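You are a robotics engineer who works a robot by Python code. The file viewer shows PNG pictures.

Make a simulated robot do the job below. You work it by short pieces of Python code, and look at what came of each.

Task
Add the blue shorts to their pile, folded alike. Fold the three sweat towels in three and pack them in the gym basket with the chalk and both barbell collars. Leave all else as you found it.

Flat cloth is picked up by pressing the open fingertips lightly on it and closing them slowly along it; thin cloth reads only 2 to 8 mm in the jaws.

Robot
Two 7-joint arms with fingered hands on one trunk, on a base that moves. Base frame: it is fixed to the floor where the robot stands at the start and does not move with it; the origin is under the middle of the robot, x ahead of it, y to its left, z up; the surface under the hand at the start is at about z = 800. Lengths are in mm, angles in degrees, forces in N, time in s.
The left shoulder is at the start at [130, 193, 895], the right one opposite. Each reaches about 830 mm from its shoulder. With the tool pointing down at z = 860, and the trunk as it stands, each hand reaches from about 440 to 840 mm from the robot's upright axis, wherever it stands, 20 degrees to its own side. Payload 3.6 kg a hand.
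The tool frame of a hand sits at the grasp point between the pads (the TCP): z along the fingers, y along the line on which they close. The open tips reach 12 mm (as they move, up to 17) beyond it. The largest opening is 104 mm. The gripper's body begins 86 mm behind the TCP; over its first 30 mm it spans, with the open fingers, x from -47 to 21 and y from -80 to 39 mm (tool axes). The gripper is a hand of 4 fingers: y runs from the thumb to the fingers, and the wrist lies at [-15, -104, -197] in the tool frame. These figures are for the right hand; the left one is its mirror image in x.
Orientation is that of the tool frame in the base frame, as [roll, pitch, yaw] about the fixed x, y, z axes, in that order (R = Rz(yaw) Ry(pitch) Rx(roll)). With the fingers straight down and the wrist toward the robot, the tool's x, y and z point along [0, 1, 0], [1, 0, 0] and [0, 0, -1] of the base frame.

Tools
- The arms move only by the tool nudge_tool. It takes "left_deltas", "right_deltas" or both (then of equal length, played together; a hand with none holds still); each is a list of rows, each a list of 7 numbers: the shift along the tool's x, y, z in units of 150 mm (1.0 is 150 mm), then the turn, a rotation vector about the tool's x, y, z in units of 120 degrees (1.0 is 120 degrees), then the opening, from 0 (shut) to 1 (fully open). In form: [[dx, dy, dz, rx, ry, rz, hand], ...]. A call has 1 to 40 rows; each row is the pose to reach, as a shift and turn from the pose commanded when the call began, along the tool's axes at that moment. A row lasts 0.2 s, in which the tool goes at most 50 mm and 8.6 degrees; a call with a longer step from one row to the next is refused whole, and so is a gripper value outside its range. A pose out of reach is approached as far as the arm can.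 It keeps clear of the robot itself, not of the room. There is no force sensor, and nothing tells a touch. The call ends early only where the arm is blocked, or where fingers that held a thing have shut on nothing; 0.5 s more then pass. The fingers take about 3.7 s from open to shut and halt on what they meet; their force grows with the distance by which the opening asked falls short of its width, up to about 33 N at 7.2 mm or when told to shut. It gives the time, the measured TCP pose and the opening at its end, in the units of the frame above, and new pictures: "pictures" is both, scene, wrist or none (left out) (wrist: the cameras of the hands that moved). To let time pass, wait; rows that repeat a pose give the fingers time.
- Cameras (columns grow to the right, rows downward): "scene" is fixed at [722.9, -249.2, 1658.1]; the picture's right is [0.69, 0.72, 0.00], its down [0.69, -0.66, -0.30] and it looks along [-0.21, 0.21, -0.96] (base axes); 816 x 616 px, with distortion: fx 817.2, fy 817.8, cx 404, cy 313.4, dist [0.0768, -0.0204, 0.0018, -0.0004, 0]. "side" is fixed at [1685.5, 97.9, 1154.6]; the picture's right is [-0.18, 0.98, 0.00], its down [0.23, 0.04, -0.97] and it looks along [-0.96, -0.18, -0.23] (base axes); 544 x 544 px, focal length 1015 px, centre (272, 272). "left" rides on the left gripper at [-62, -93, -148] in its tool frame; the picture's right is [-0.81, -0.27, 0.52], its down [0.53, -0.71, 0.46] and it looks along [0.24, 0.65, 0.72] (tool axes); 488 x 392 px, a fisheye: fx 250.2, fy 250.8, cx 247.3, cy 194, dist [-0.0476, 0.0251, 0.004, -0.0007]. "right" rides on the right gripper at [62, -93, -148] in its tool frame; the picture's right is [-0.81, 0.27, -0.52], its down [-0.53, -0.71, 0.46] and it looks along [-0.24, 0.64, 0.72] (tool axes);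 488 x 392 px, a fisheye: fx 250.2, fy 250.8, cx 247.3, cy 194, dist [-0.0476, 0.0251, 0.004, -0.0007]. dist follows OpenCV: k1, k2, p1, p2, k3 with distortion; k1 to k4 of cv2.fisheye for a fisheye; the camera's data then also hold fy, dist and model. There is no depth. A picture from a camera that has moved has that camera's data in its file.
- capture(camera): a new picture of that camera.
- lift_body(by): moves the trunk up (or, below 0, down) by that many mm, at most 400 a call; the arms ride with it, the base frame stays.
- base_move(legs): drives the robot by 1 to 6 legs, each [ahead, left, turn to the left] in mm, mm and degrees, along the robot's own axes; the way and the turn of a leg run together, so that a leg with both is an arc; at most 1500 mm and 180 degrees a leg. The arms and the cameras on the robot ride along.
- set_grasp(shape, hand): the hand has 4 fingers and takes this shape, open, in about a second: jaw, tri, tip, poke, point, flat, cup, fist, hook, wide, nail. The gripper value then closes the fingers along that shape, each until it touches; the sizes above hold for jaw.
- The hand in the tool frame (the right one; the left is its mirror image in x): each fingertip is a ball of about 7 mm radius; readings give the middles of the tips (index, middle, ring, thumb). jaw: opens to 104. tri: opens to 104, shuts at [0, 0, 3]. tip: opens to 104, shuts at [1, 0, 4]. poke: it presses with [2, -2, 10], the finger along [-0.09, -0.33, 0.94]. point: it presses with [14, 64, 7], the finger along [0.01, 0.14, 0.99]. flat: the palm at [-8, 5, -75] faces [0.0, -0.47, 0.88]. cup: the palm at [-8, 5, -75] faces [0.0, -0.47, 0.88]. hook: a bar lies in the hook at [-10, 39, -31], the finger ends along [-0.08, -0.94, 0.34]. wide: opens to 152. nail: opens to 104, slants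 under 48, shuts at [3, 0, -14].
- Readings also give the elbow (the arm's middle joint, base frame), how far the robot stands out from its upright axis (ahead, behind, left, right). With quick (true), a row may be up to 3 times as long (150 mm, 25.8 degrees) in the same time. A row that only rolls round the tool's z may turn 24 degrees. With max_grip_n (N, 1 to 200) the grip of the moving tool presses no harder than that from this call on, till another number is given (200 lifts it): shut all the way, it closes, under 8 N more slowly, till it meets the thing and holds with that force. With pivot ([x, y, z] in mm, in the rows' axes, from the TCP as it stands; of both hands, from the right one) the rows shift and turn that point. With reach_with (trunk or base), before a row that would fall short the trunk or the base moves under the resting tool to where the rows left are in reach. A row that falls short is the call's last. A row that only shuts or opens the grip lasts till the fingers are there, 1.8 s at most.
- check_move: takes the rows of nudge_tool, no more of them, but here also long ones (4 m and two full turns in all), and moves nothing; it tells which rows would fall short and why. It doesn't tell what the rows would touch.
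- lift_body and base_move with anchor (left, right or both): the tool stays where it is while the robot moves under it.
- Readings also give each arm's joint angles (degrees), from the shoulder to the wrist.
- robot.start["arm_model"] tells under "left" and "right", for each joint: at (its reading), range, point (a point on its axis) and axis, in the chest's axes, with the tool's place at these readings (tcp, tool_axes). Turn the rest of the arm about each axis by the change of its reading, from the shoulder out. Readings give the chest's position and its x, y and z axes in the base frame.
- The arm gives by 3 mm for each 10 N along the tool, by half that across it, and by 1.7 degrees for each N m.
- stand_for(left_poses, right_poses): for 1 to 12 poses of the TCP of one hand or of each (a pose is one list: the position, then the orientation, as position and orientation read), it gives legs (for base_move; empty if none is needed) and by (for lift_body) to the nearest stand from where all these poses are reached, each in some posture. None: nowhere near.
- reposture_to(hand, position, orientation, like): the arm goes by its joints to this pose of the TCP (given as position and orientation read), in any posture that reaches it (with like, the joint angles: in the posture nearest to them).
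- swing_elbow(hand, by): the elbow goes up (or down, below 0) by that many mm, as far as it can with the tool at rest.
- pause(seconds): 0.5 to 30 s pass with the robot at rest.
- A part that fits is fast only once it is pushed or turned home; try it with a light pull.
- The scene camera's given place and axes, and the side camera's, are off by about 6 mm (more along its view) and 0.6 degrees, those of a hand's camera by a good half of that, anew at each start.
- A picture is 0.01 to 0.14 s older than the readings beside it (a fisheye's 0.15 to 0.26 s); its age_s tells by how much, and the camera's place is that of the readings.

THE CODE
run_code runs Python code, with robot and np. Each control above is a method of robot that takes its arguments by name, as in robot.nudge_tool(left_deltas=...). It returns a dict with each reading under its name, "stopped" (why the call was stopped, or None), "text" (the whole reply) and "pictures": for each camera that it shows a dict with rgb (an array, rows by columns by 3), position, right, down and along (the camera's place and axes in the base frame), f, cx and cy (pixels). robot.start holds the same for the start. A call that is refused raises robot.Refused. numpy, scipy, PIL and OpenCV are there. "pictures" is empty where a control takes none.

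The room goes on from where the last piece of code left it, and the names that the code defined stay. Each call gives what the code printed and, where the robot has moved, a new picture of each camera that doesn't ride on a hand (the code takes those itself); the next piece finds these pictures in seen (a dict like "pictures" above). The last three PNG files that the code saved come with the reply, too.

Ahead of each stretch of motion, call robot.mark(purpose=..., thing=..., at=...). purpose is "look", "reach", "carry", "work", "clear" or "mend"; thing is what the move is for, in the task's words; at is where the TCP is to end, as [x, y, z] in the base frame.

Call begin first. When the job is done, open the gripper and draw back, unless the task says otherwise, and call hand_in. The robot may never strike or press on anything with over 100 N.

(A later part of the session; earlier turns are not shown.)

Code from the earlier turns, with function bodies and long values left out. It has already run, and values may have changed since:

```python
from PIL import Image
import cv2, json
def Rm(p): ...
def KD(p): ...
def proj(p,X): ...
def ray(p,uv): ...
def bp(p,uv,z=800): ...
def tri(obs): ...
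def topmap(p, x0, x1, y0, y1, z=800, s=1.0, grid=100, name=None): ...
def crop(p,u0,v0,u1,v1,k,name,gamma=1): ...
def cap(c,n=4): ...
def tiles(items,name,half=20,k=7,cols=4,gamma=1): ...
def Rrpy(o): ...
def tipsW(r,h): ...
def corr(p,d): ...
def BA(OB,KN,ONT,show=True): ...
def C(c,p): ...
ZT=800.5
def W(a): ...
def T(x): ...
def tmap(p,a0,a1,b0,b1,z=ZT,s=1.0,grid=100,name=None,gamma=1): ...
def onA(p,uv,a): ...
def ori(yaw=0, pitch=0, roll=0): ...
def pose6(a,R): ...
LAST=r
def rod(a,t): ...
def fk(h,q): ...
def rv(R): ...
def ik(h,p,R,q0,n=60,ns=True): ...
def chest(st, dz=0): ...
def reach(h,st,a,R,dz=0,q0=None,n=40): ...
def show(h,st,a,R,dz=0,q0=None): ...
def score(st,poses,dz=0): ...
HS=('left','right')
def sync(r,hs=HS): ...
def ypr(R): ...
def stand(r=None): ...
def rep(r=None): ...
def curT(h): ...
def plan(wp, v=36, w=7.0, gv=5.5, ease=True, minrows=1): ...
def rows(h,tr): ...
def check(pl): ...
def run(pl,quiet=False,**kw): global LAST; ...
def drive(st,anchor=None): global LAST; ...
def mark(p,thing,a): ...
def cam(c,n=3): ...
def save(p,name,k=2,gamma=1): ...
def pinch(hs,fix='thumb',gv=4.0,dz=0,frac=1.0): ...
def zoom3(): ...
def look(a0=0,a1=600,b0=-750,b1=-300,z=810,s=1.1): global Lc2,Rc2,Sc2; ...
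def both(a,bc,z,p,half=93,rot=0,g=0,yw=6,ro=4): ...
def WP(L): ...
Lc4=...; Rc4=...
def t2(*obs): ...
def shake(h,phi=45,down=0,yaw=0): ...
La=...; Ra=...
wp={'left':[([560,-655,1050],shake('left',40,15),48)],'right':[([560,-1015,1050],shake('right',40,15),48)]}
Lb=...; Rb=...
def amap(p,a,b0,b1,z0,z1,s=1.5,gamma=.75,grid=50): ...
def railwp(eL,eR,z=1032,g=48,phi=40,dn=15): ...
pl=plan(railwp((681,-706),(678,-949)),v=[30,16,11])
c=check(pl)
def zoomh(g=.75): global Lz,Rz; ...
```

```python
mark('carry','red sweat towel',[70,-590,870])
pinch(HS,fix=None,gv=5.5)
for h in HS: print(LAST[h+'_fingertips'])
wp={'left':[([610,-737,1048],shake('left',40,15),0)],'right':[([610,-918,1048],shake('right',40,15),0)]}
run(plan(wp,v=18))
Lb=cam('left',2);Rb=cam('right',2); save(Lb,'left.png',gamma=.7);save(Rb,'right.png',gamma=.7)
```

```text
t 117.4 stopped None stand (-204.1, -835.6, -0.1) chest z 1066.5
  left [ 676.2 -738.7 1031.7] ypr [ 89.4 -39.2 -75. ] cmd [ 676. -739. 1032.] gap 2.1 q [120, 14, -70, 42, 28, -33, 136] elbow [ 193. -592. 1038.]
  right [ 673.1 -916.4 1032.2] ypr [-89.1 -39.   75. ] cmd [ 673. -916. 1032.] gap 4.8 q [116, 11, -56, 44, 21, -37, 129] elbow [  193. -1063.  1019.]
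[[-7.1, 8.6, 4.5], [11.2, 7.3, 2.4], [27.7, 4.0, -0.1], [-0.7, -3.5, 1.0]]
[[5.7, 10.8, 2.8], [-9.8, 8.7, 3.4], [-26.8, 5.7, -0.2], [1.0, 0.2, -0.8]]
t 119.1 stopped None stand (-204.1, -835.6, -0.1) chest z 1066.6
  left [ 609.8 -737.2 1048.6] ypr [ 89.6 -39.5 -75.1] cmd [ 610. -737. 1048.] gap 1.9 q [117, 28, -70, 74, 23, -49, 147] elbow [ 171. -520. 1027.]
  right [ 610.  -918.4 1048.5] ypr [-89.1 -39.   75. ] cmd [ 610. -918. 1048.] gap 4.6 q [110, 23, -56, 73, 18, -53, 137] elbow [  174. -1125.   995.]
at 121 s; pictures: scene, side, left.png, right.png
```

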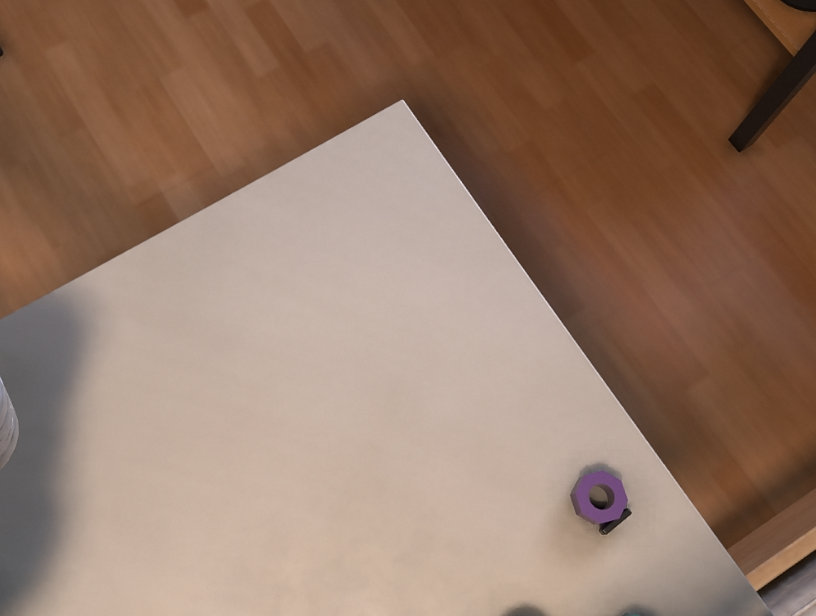

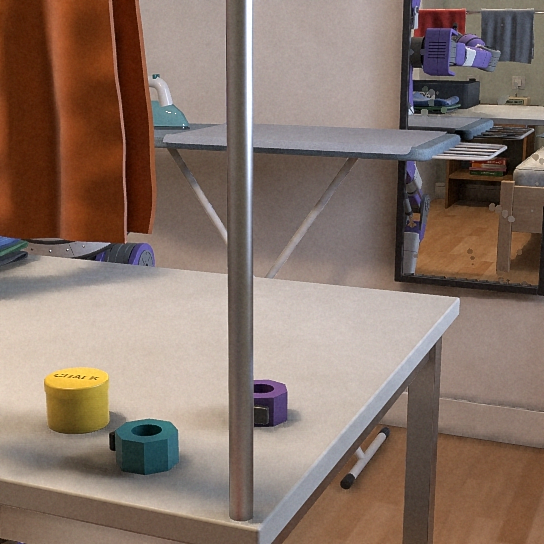

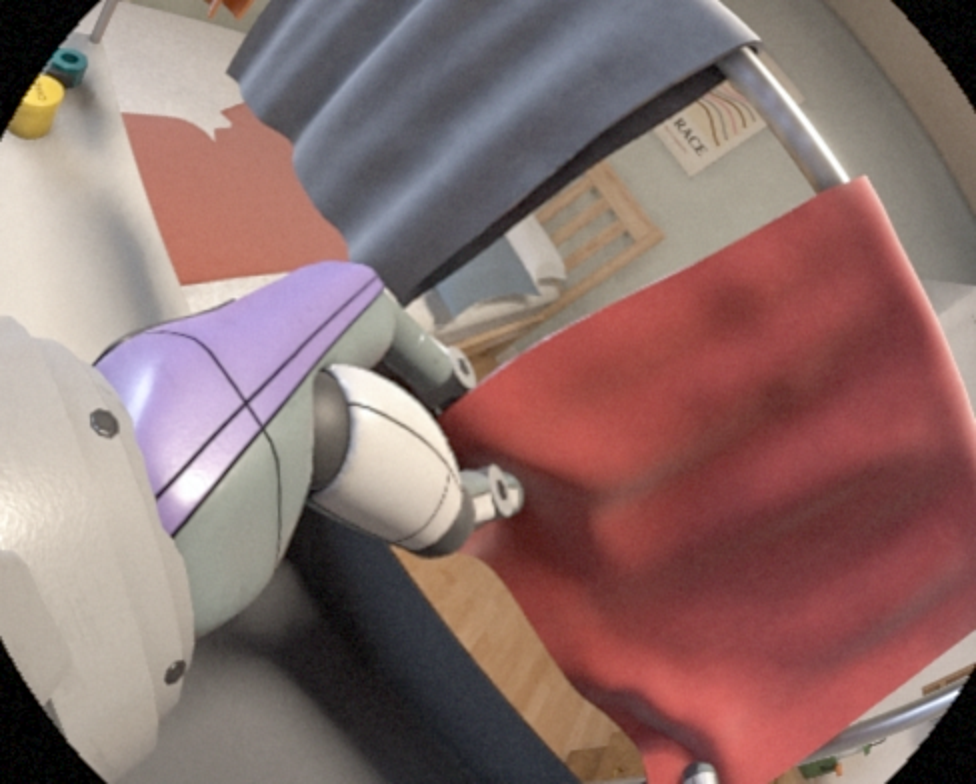

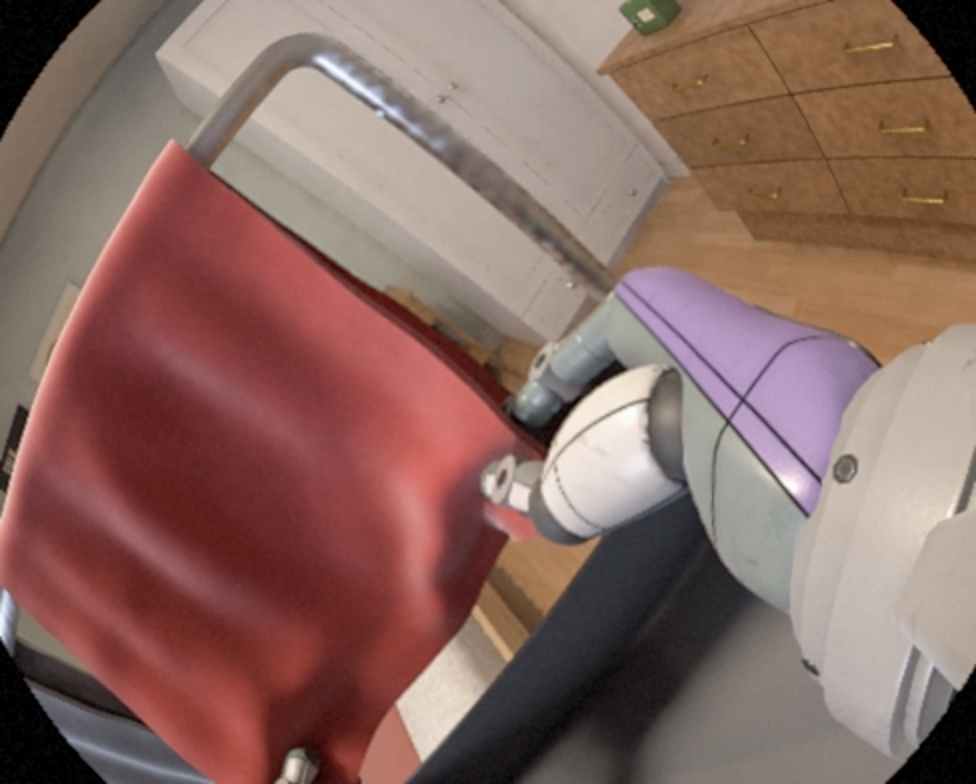

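```python
Rb=cam('right',5)
im=cv2.resize((255*(Rb['rgb']/255.)**.55).astype(np.uint8),None,fx=5,fy=5,interpolation=cv2.INTER_CUBIC)
for z in range(1005,1221,20):
    u,v=proj(Rb,W([707,-951-(z-1005)*.035,z]))[0]; cv2.circle(im,(int(u*5+2),int(v*5+2)),3,(0,255,0),-1)
Image.fromarray(im[300:1550,350:1650]).save('a.png')
Lb=cam('left',5); crop(Lb,220,250,488,392,4,'b.png',.6)
```

```text
at 122 s; pictures: a.png, b.png
```

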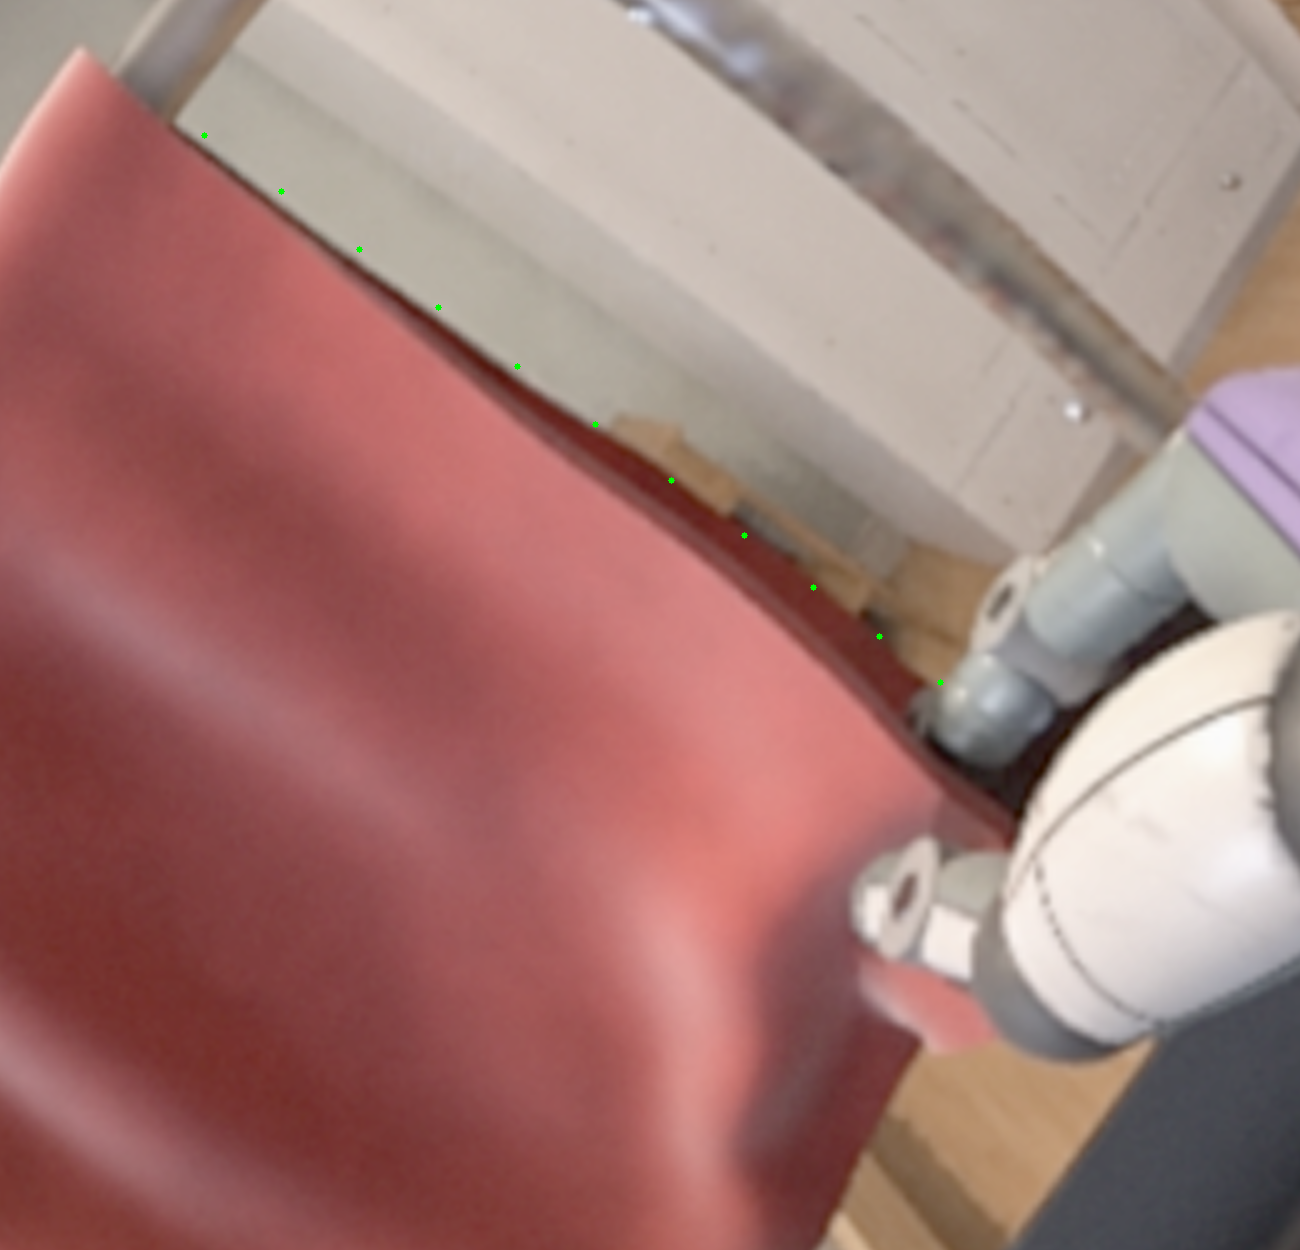

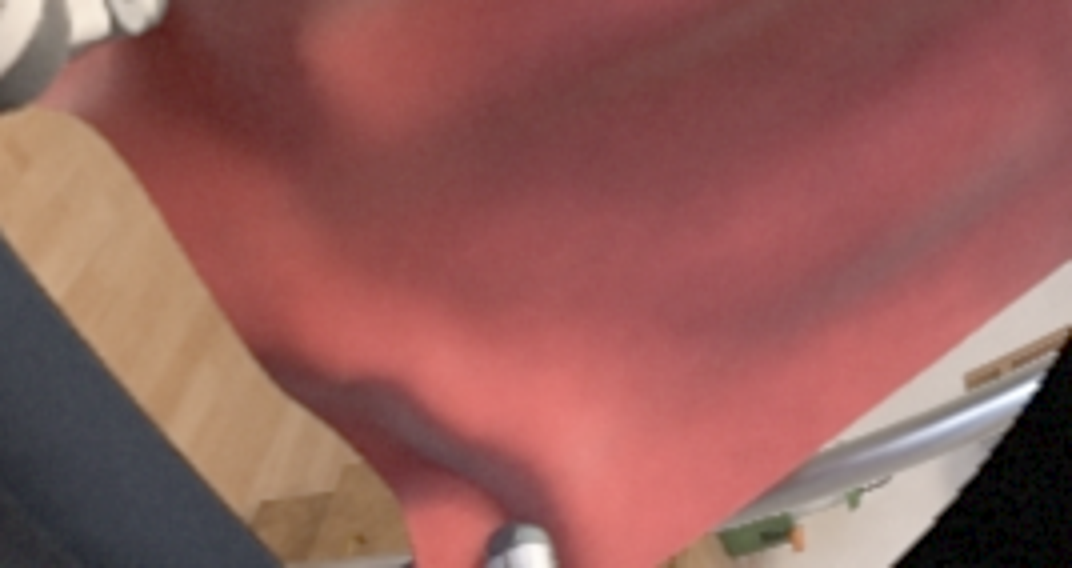

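```python
def sh2(a,bc,z,dn,g=0,half=93,phi=40):
    return ([a,bc+half,z],shake('left',phi,dn),g),([a,bc-half,z],shake('right',phi,dn),g)
L=[sh2(530,-828,1130,15),sh2(497,-828,1240,15),sh2(495,-828,1390,15)]
pl=plan(WP(L),v=34); c=check(pl)
st=(-345,-470,0)
QN={h:np.array(LAST[h+'_joint angles']) for h in HS}
for a,z,dn in((470,1250,20),(485,1250,15),(300,1070,40),(150,930,55),(150,870,60)):
    show('right',st,[a,-470-93,z],shake('right',40,dn))
if 'every row' in c['text']:
    run(pl)
    Lb=cam('left',1);Rb=cam('right',1); save(Lb,'left.png',gamma=.7);save(Rb,'right.png',gamma=.7)
```

```text
rows 13 every row is in reach
left fingertips at the last pose, as now bent (base frame): [[691.0, -714.0, 1395.0], [685.0, -713.0, 1378.0], [677.0, -711.0, 1362.0], [680.0, -718.0, 1391.0]]
right fingertips at the last pose, as now bent (base frame): [[652.0, -906.0, 1393.0], [646.0, -902.0, 1379.0], [638.0, -900.0, 1363.0], [642.0, -898.0, 1391.0]]
right (-345, -470, 0) [470, -563, 1250] err 0 q [135   9 -38  46  29 -67 110] margin 32 j2 elbow [  50. -691. 1128.]
right (-345, -470, 0) [485, -563, 1250] err 0 q [133   8 -38  45  26 -59 110] margin 31 j2 elbow [  53. -689. 1118.]
right (-345, -470, 0) [300, -563, 1070] err 0 q [118  36 -53 106  49 -95 143] margin 20 j6 elbow [  14. -826. 1040.]
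right (-345, -470, 0) [150, -563, 930] err 0 q [ 105   47  -57  137   58 -104  165] margin 7 j4 elbow [ -30. -874.  989.]
right (-345, -470, 0) [150, -563, 870] err 0 q [  91   44  -52  135   51 -104  159] margin 9 j4 elbow [ -44. -864.  934.]
t 125.0 stopped None stand (-204.1, -835.6, -0.1) chest z 1067.3
  left [ 495.1 -735.1 1390. ] ypr [ 89.3 -39.3 -74.9] cmd [ 495. -735. 1390.] gap 1.9 q [154, 20, -58, 60, 50, -76, 122] elbow [ 140. -558. 1215.]
  right [ 494.6 -920.4 1390.4] ypr [-88.8 -38.7  74.9] cmd [ 495. -921. 1390.] gap 4.6 q [149, 15, -46, 59, 40, -81, 118] elbow [  155. -1085.  1200.]
at 125 s; pictures: scene, side, left.png, right.png
```

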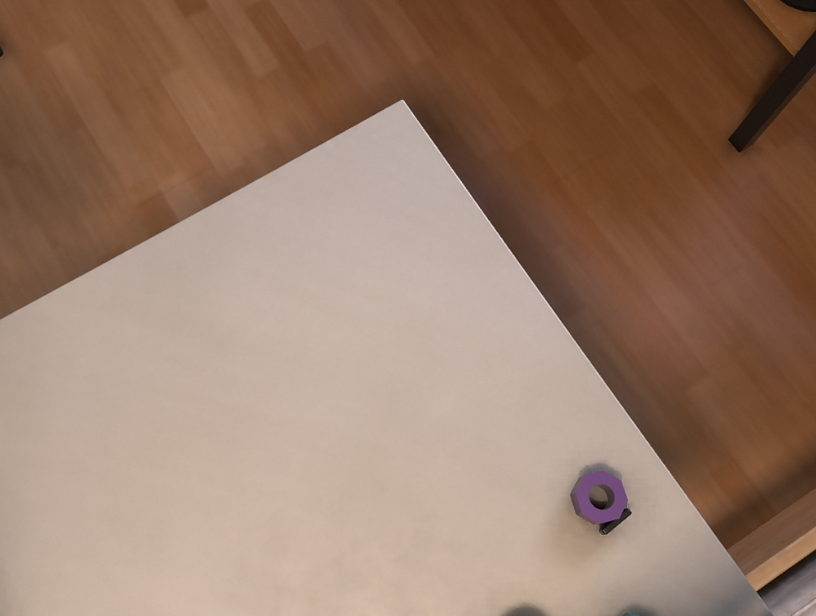

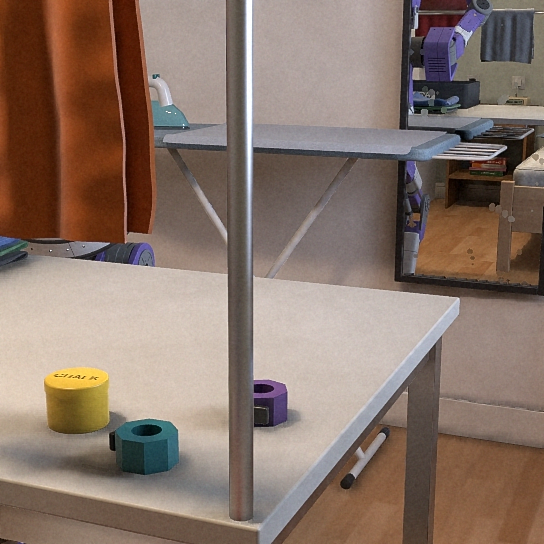

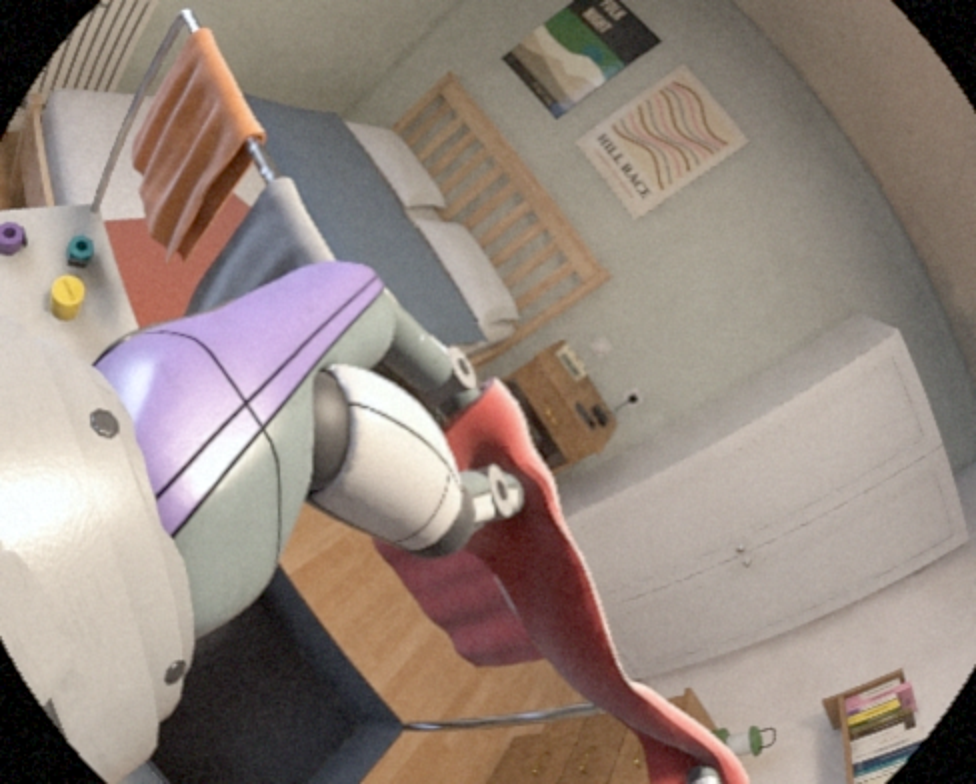

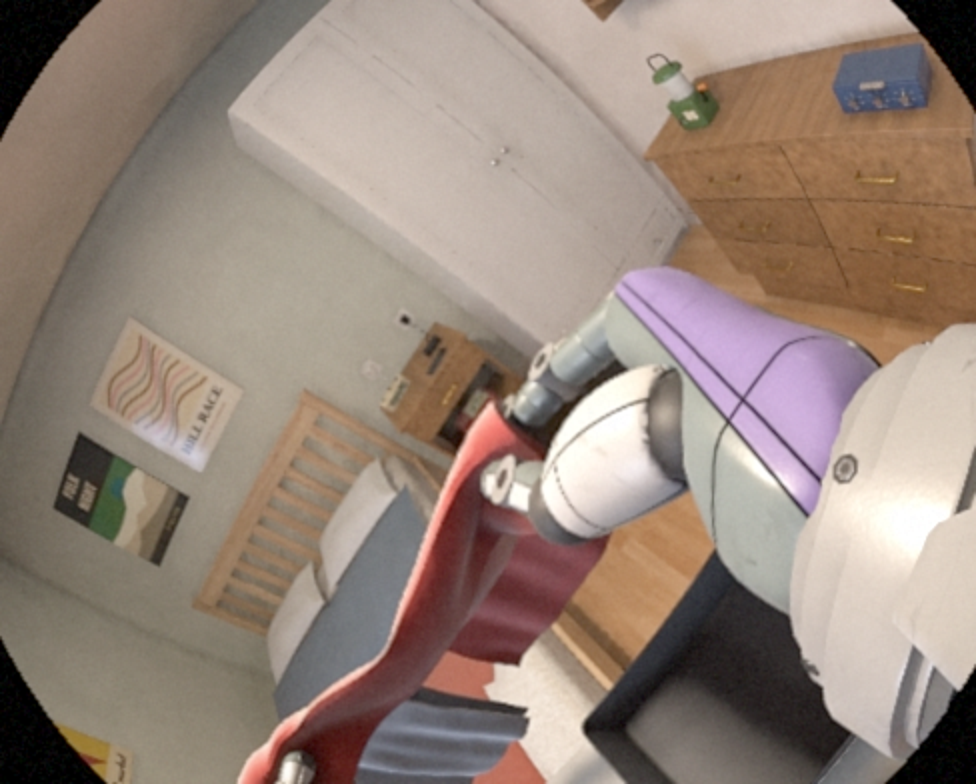

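```python
def legs_to(pts):
    global LAST
    a,b,hd=stand(); Lg=[]
    for p in pts:
        d=rod([0,0,1],-np.radians(hd))@np.array([p[0]-a,p[1]-b,0]); Lg.append([float(d[0]),float(d[1]),0.]); a,b=p
    r=robot.base_move(legs=Lg); LAST=r; sync(r); rep(r)
    if r['stopped']: print(r['text'])
legs_to([(-372,-830),(-360,-478)])
Lb=cam('left',1);Rb=cam('right',1); save(Lb,'left.png',gamma=.7);save(Rb,'right.png',gamma=.7)
```

```text
t 130.2 stopped None stand (-365.3, -474.2, 0.3) chest z 1067.3
  left [ 337.7 -374.1 1390. ] ypr [ 89.4 -39.2 -75. ] cmd [ 337.7 -374.1 1390. ] gap 1.9 q [154, 20, -58, 60, 50, -76, 122] elbow [ -17. -198. 1215.]
  right [ 337.8 -559.7 1389.9] ypr [-89. -39.  75.] cmd [ 337.8 -559.7 1389.9] gap 4.6 q [149, 15, -46, 59, 40, -81, 118] elbow [  -2. -726. 1200.]
at 132 s; pictures: scene, side, left.png, right.png
```

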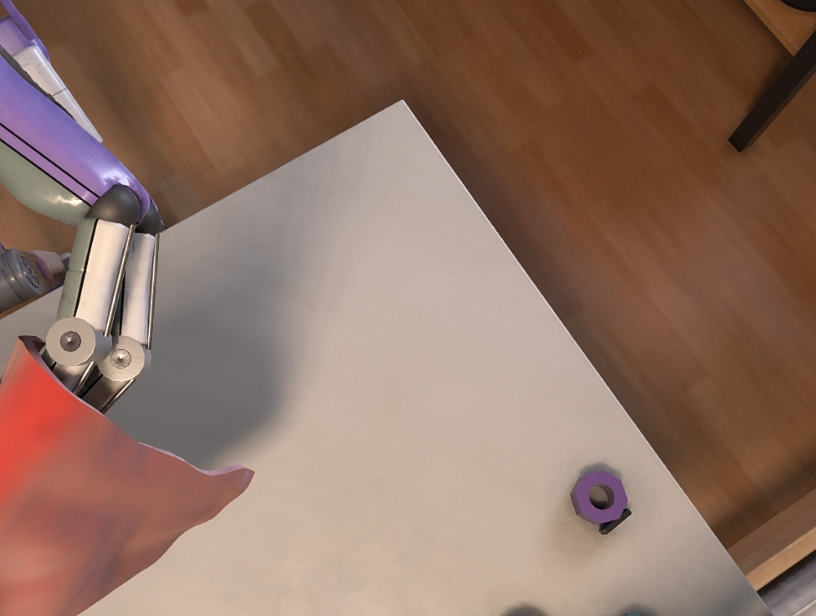

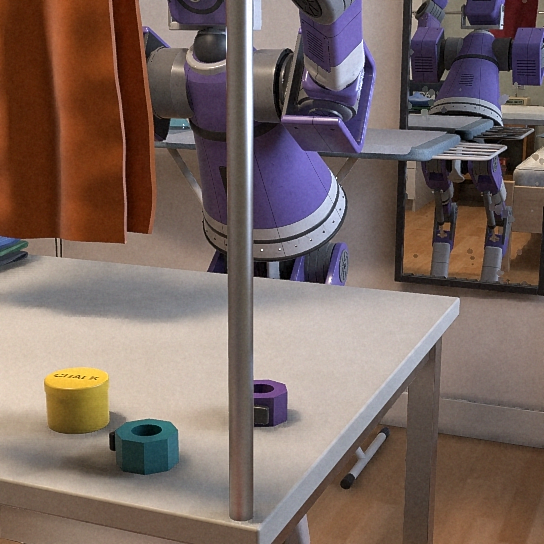

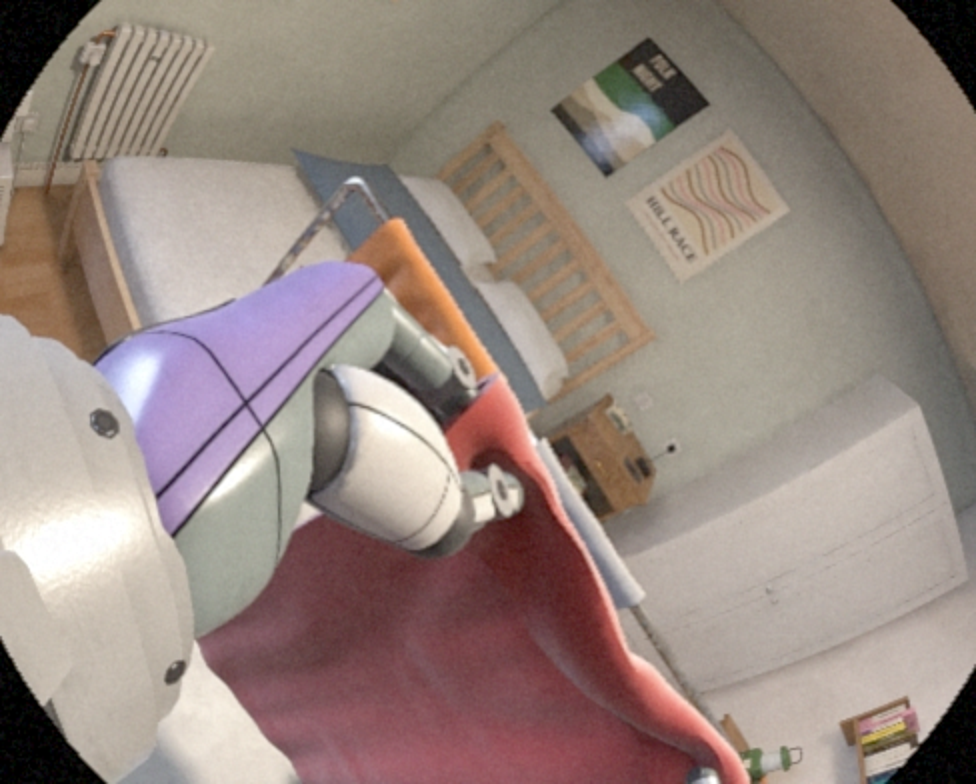

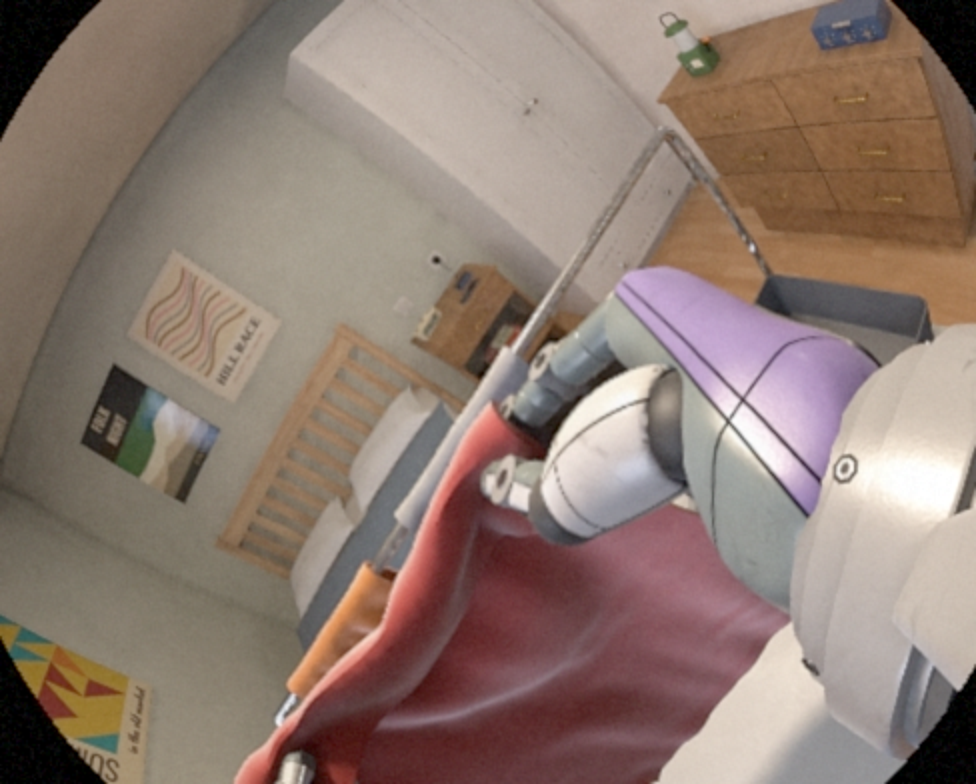

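```python
bc=-467
mark('carry','red sweat towel',[35,bc-93,865])
L=[sh2(425,bc,1325,15),sh2(462,bc,1245,16),sh2(438,bc,1192,22),sh2(290,bc,1050,40),sh2(140,bc,915,56)]
pl=plan(WP(L),v=[34,26,22,30,30]); c=check(pl)
if 'every row' in c['text']:
    run(pl)
    Lb=cam('left',1);Rb=cam('right',1); save(Lb,'left.png',gamma=.7);save(Rb,'right.png',gamma=.7)
```

```text
rows 25 every row is in reach
left fingertips at the last pose, as now bent (base frame): [[419.0, -288.0, 912.0], [404.0, -285.0, 903.0], [388.0, -282.0, 897.0], [408.0, -292.0, 916.0]]
right fingertips at the last pose, as now bent (base frame): [[377.0, -480.0, 910.0], [364.0, -475.0, 904.0], [348.0, -471.0, 898.0], [369.0, -472.0, 917.0]]
t 137.8 stopped None stand (-365.3, -474.2, 0.3) chest z 1067.1
  left [ 139.5 -375.1  914.9] ypr [ 90.2 -40.1 -34. ] cmd [ 140. -374.  915.] gap 1.8 q [109, 50, -65, 135, 58, -96, 165] elbow [ -59.  -57. 1008.]
  right [ 138.8 -560.5  914.9] ypr [-90.1 -39.9  34.1] cmd [ 140. -560.  915.] gap 4.6 q [95, 41, -49, 135, 51, -109, 159] elbow [ -48. -854.  946.]
at 138 s; pictures: scene, side, left.png, right.png
```

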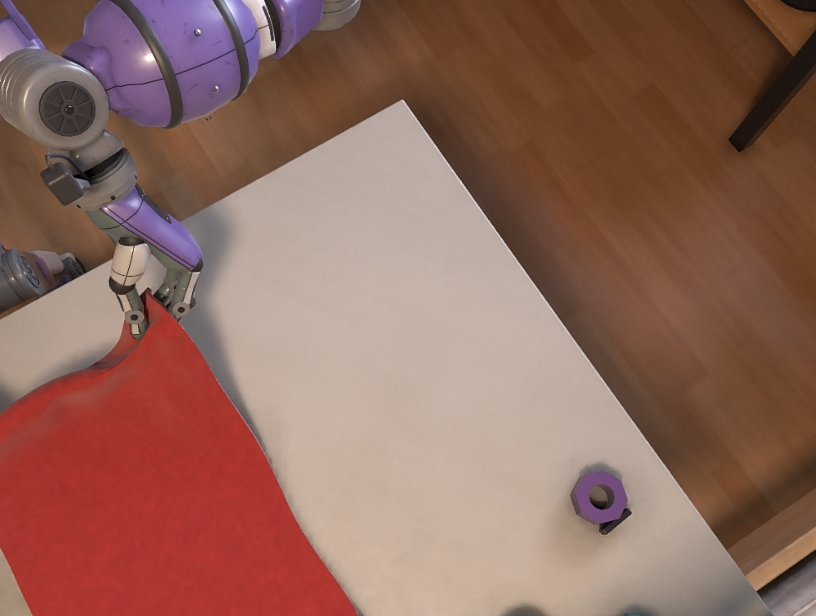

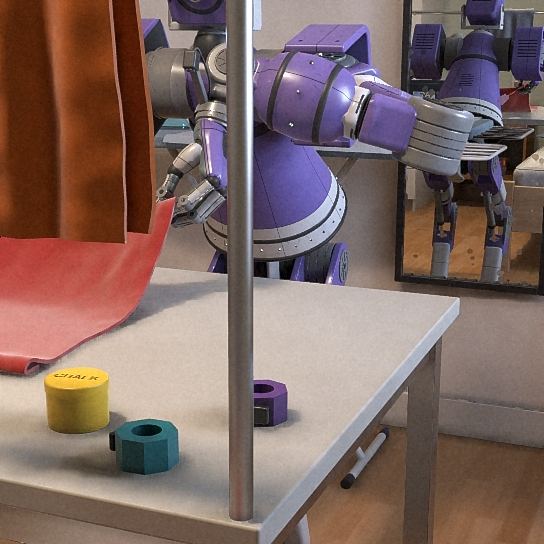

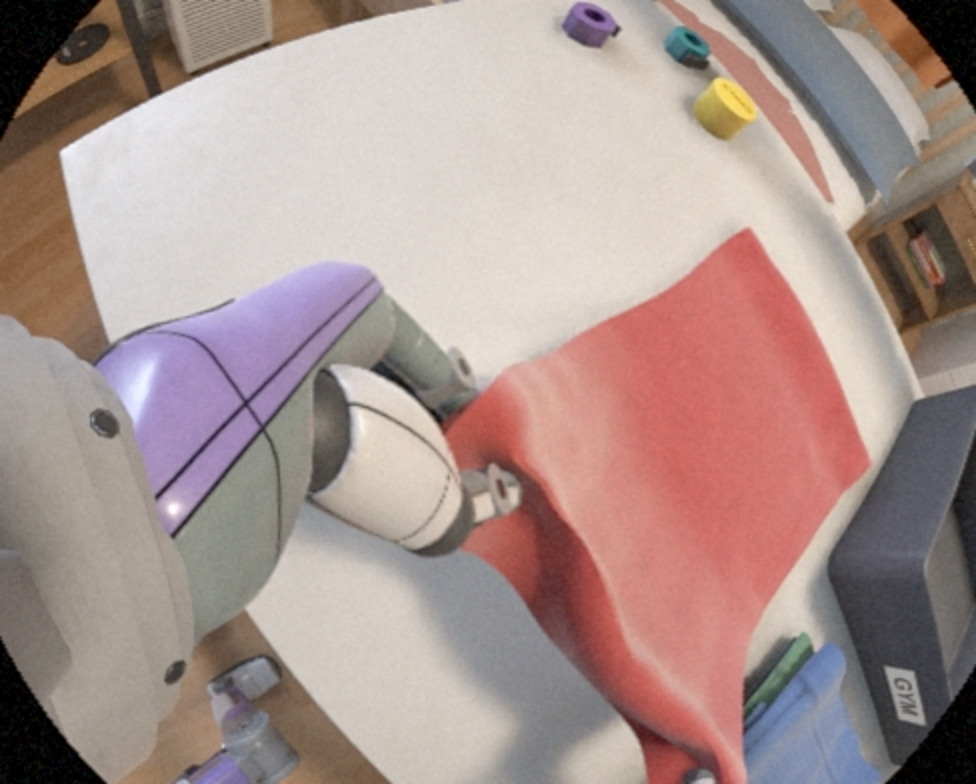

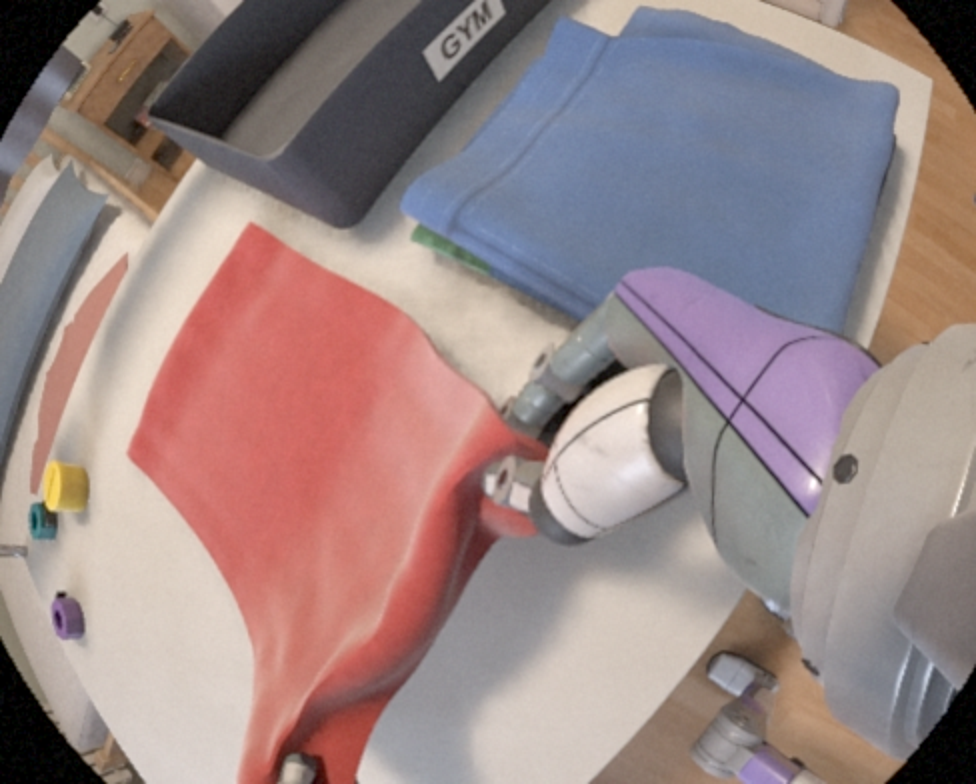

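```python
legs_to([(-468,-474)])
a0=curT('left')[0]; bc=(curT('left')[1]+curT('right')[1])/2
L=[sh2(a0+4,bc,858,62),sh2(a0+4,bc,862,62,g=30,half=100),sh2(a0+4,bc,875,62,g=44,half=135),sh2(a0+25,bc,935,62,g=56,half=150)]
pl=plan(WP(L),v=[20,20,20,30]); c=check(pl)
if 'every row' in c['text']:
    run(pl); look(-50,550,-680,-250,z=803)
```

```text
t 139.4 stopped None stand (-464.2, -472.7, 0.0) chest z 1067.1
  left [  37.9 -373.3  915.1] ypr [ 90.3 -40.1 -34. ] cmd [  37.9 -373.3  915.1] gap 1.8 q [109, 50, -65, 135, 58, -96, 165] elbow [-161.  -56. 1008.]
  right [  37.5 -559.2  915.6] ypr [-89.8 -39.8  34.1] cmd [  37.5 -559.2  915.6] gap 4.6 q [95, 41, -49, 135, 51, -109, 159] elbow [-149. -853.  947.]
rows 15 every row is in reach
left fingertips at the last pose, as now bent (base frame): [[356.0, -215.0, 930.0], [340.0, -212.0, 924.0], [323.0, -209.0, 919.0], [345.0, -219.0, 936.0]]
right fingertips at the last pose, as now bent (base frame): [[291.0, -518.0, 929.0], [277.0, -514.0, 922.0], [261.0, -509.0, 919.0], [284.0, -511.0, 936.0]]
t 143.4 stopped None stand (-464.7, -472.7, 0.0) chest z 1067.1
  left [  62.8 -316.4  934.9] ypr [ 90.3 -40.2 -27.8] cmd [  62.9 -316.2  935. ] gap 54.6 q [111, 57, -60, 125, 70, -94, 151] elbow [-187.  -32. 1023.]
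  right [  62.7 -616.6  935. ] ypr [-89.7 -39.9  27.8] cmd [  62.9 -616.2  935. ] gap 54.2 q [97, 48, -42, 125, 63, -107, 147] elbow [-166. -881.  968.]
at 143 s; pictures: scene, side, left.png, right.png, a.png
```

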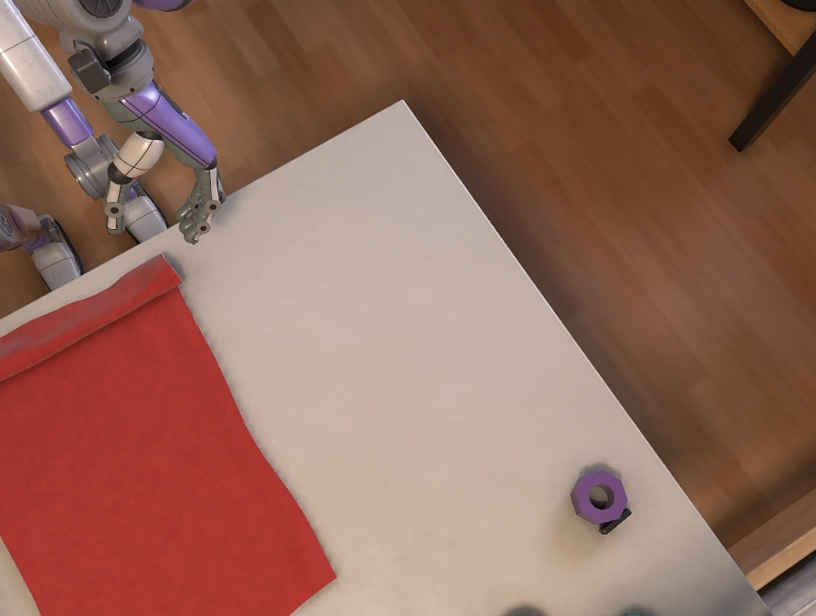

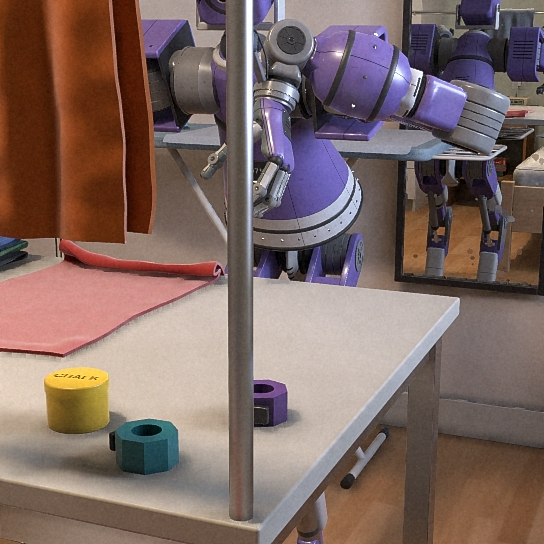

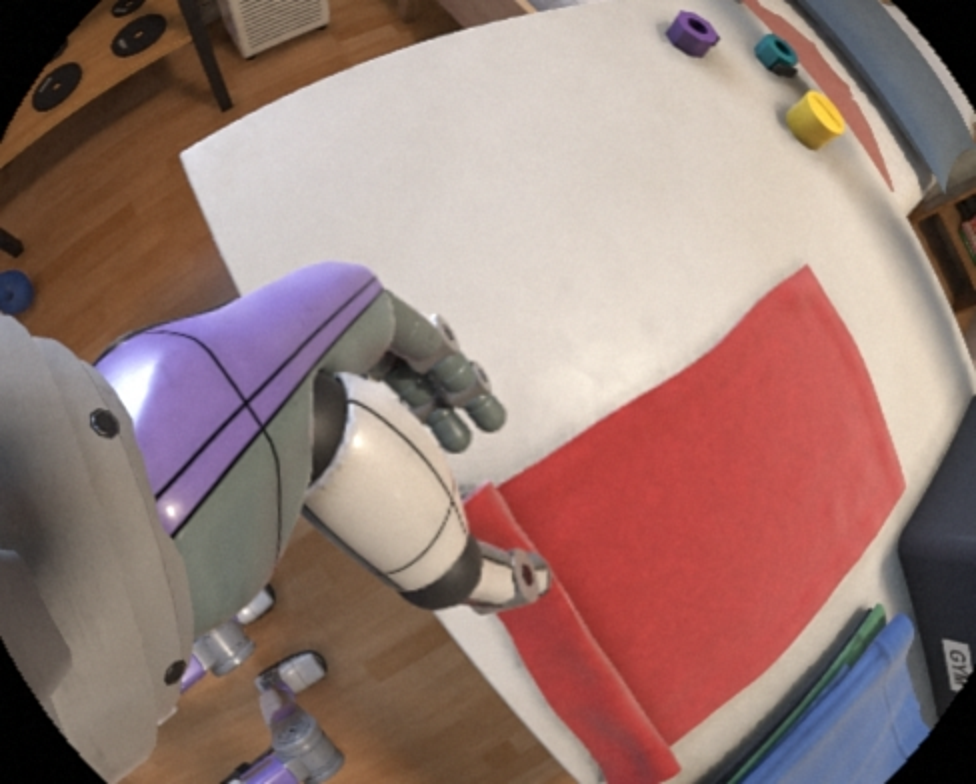

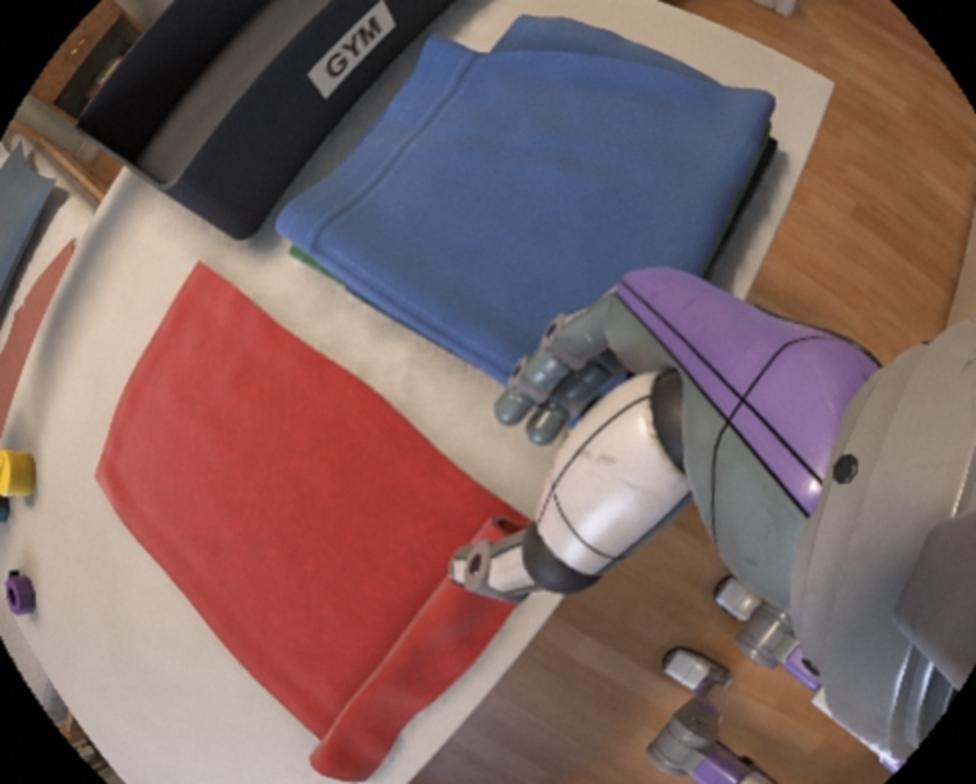

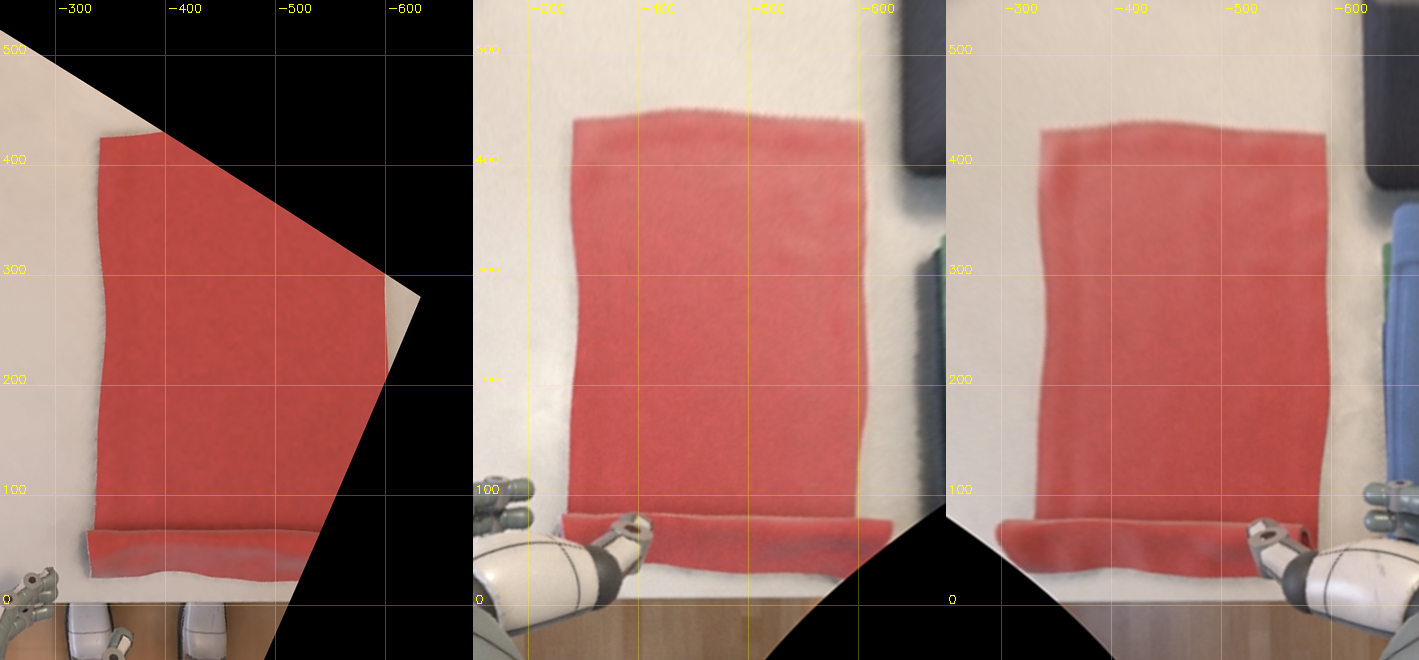

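```python
mark('reach','red sweat towel',[113,-556,811])
L=[both(105,-468,905,8,half=112,g=56,yw=22,ro=10),both(114,-468,845,1.2,half=89,g=54),both(114,-468,810.5,1.2,half=89,g=54)]
pl=plan(WP(L),v=[36,30,14],w=7.5); c=check(pl)
if 'every row' in c['text']:
    run(pl)
    for h in HS: print(T(tipsW(LAST,h)).tolist())
    mark('work','red sweat towel',[113,-556,811])
    pinch(HS,fix=None)
    for h in HS: print(LAST[h+'_fingertips'])
    look(-50,550,-680,-250,z=803)
```

```text
rows 21 every row is in reach
left fingertips at the last pose, as now bent (base frame): [[414.0, -305.0, 807.0], [419.0, -289.0, 806.0], [424.0, -273.0, 809.0], [348.0, -278.0, 807.0]]
right fingertips at the last pose, as now bent (base frame): [[380.0, -460.0, 807.0], [379.0, -477.0, 806.0], [377.0, -494.0, 809.0], [310.0, -459.0, 806.0]]
t 148.1 stopped None stand (-464.6, -472.7, 0.0) chest z 1067.0
  left [ 113.8 -378.9  814.7] ypr [-6.   1.4 -3.9] cmd [ 114.  -379.   810.5] gap 54.2 q [109, 42, -79, 110, 47, -72, 65] elbow [-136.  -90.  993.]
  right [ 113.8 -556.7  814.4] ypr [5.9 1.3 4. ] cmd [ 114.  -557.   810.5] gap 54.2 q [98, 39, -64, 110, 42, -80, 59] elbow [-138. -838.  947.]
[[146.1, -388.2, 811.9], [148.2, -371.6, 811.1], [151.7, -355.0, 813.5], [78.5, -375.4, 811.1]]
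[[146.2, -547.2, 811.3], [148.9, -564.2, 811.3], [150.4, -581.1, 813.5], [79.0, -560.5, 811.1]]
t 153.8 stopped None stand (-464.6, -472.7, 0.0) chest z 1066.8
  left [ 114.6 -379.2  814.2] ypr [-6.1  1.7 -4. ] cmd [ 114.  -379.   810.5] gap 7.0 q [109, 43, -79, 110, 47, -72, 65] elbow [-136.  -89.  992.]
  right [ 114.5 -556.3  814.1] ypr [5.9 1.6 4. ] cmd [ 114.  -557.   810.5] gap 8.2 q [98, 39, -64, 110, 42, -80, 59] elbow [-138. -838.  947.]
[[-5.4, 11.4, 3.8], [9.9, 10.4, 3.2], [27.5, 5.8, 0.6], [-2.3, -3.9, 0.0]]
[[4.3, 13.1, 3.6], [-11.0, 11.3, 3.6], [-26.9, 5.7, 1.2], [0.7, -4.9, 0.1]]
at 154 s; pictures: scene, side, left.png, right.png, a.png
```

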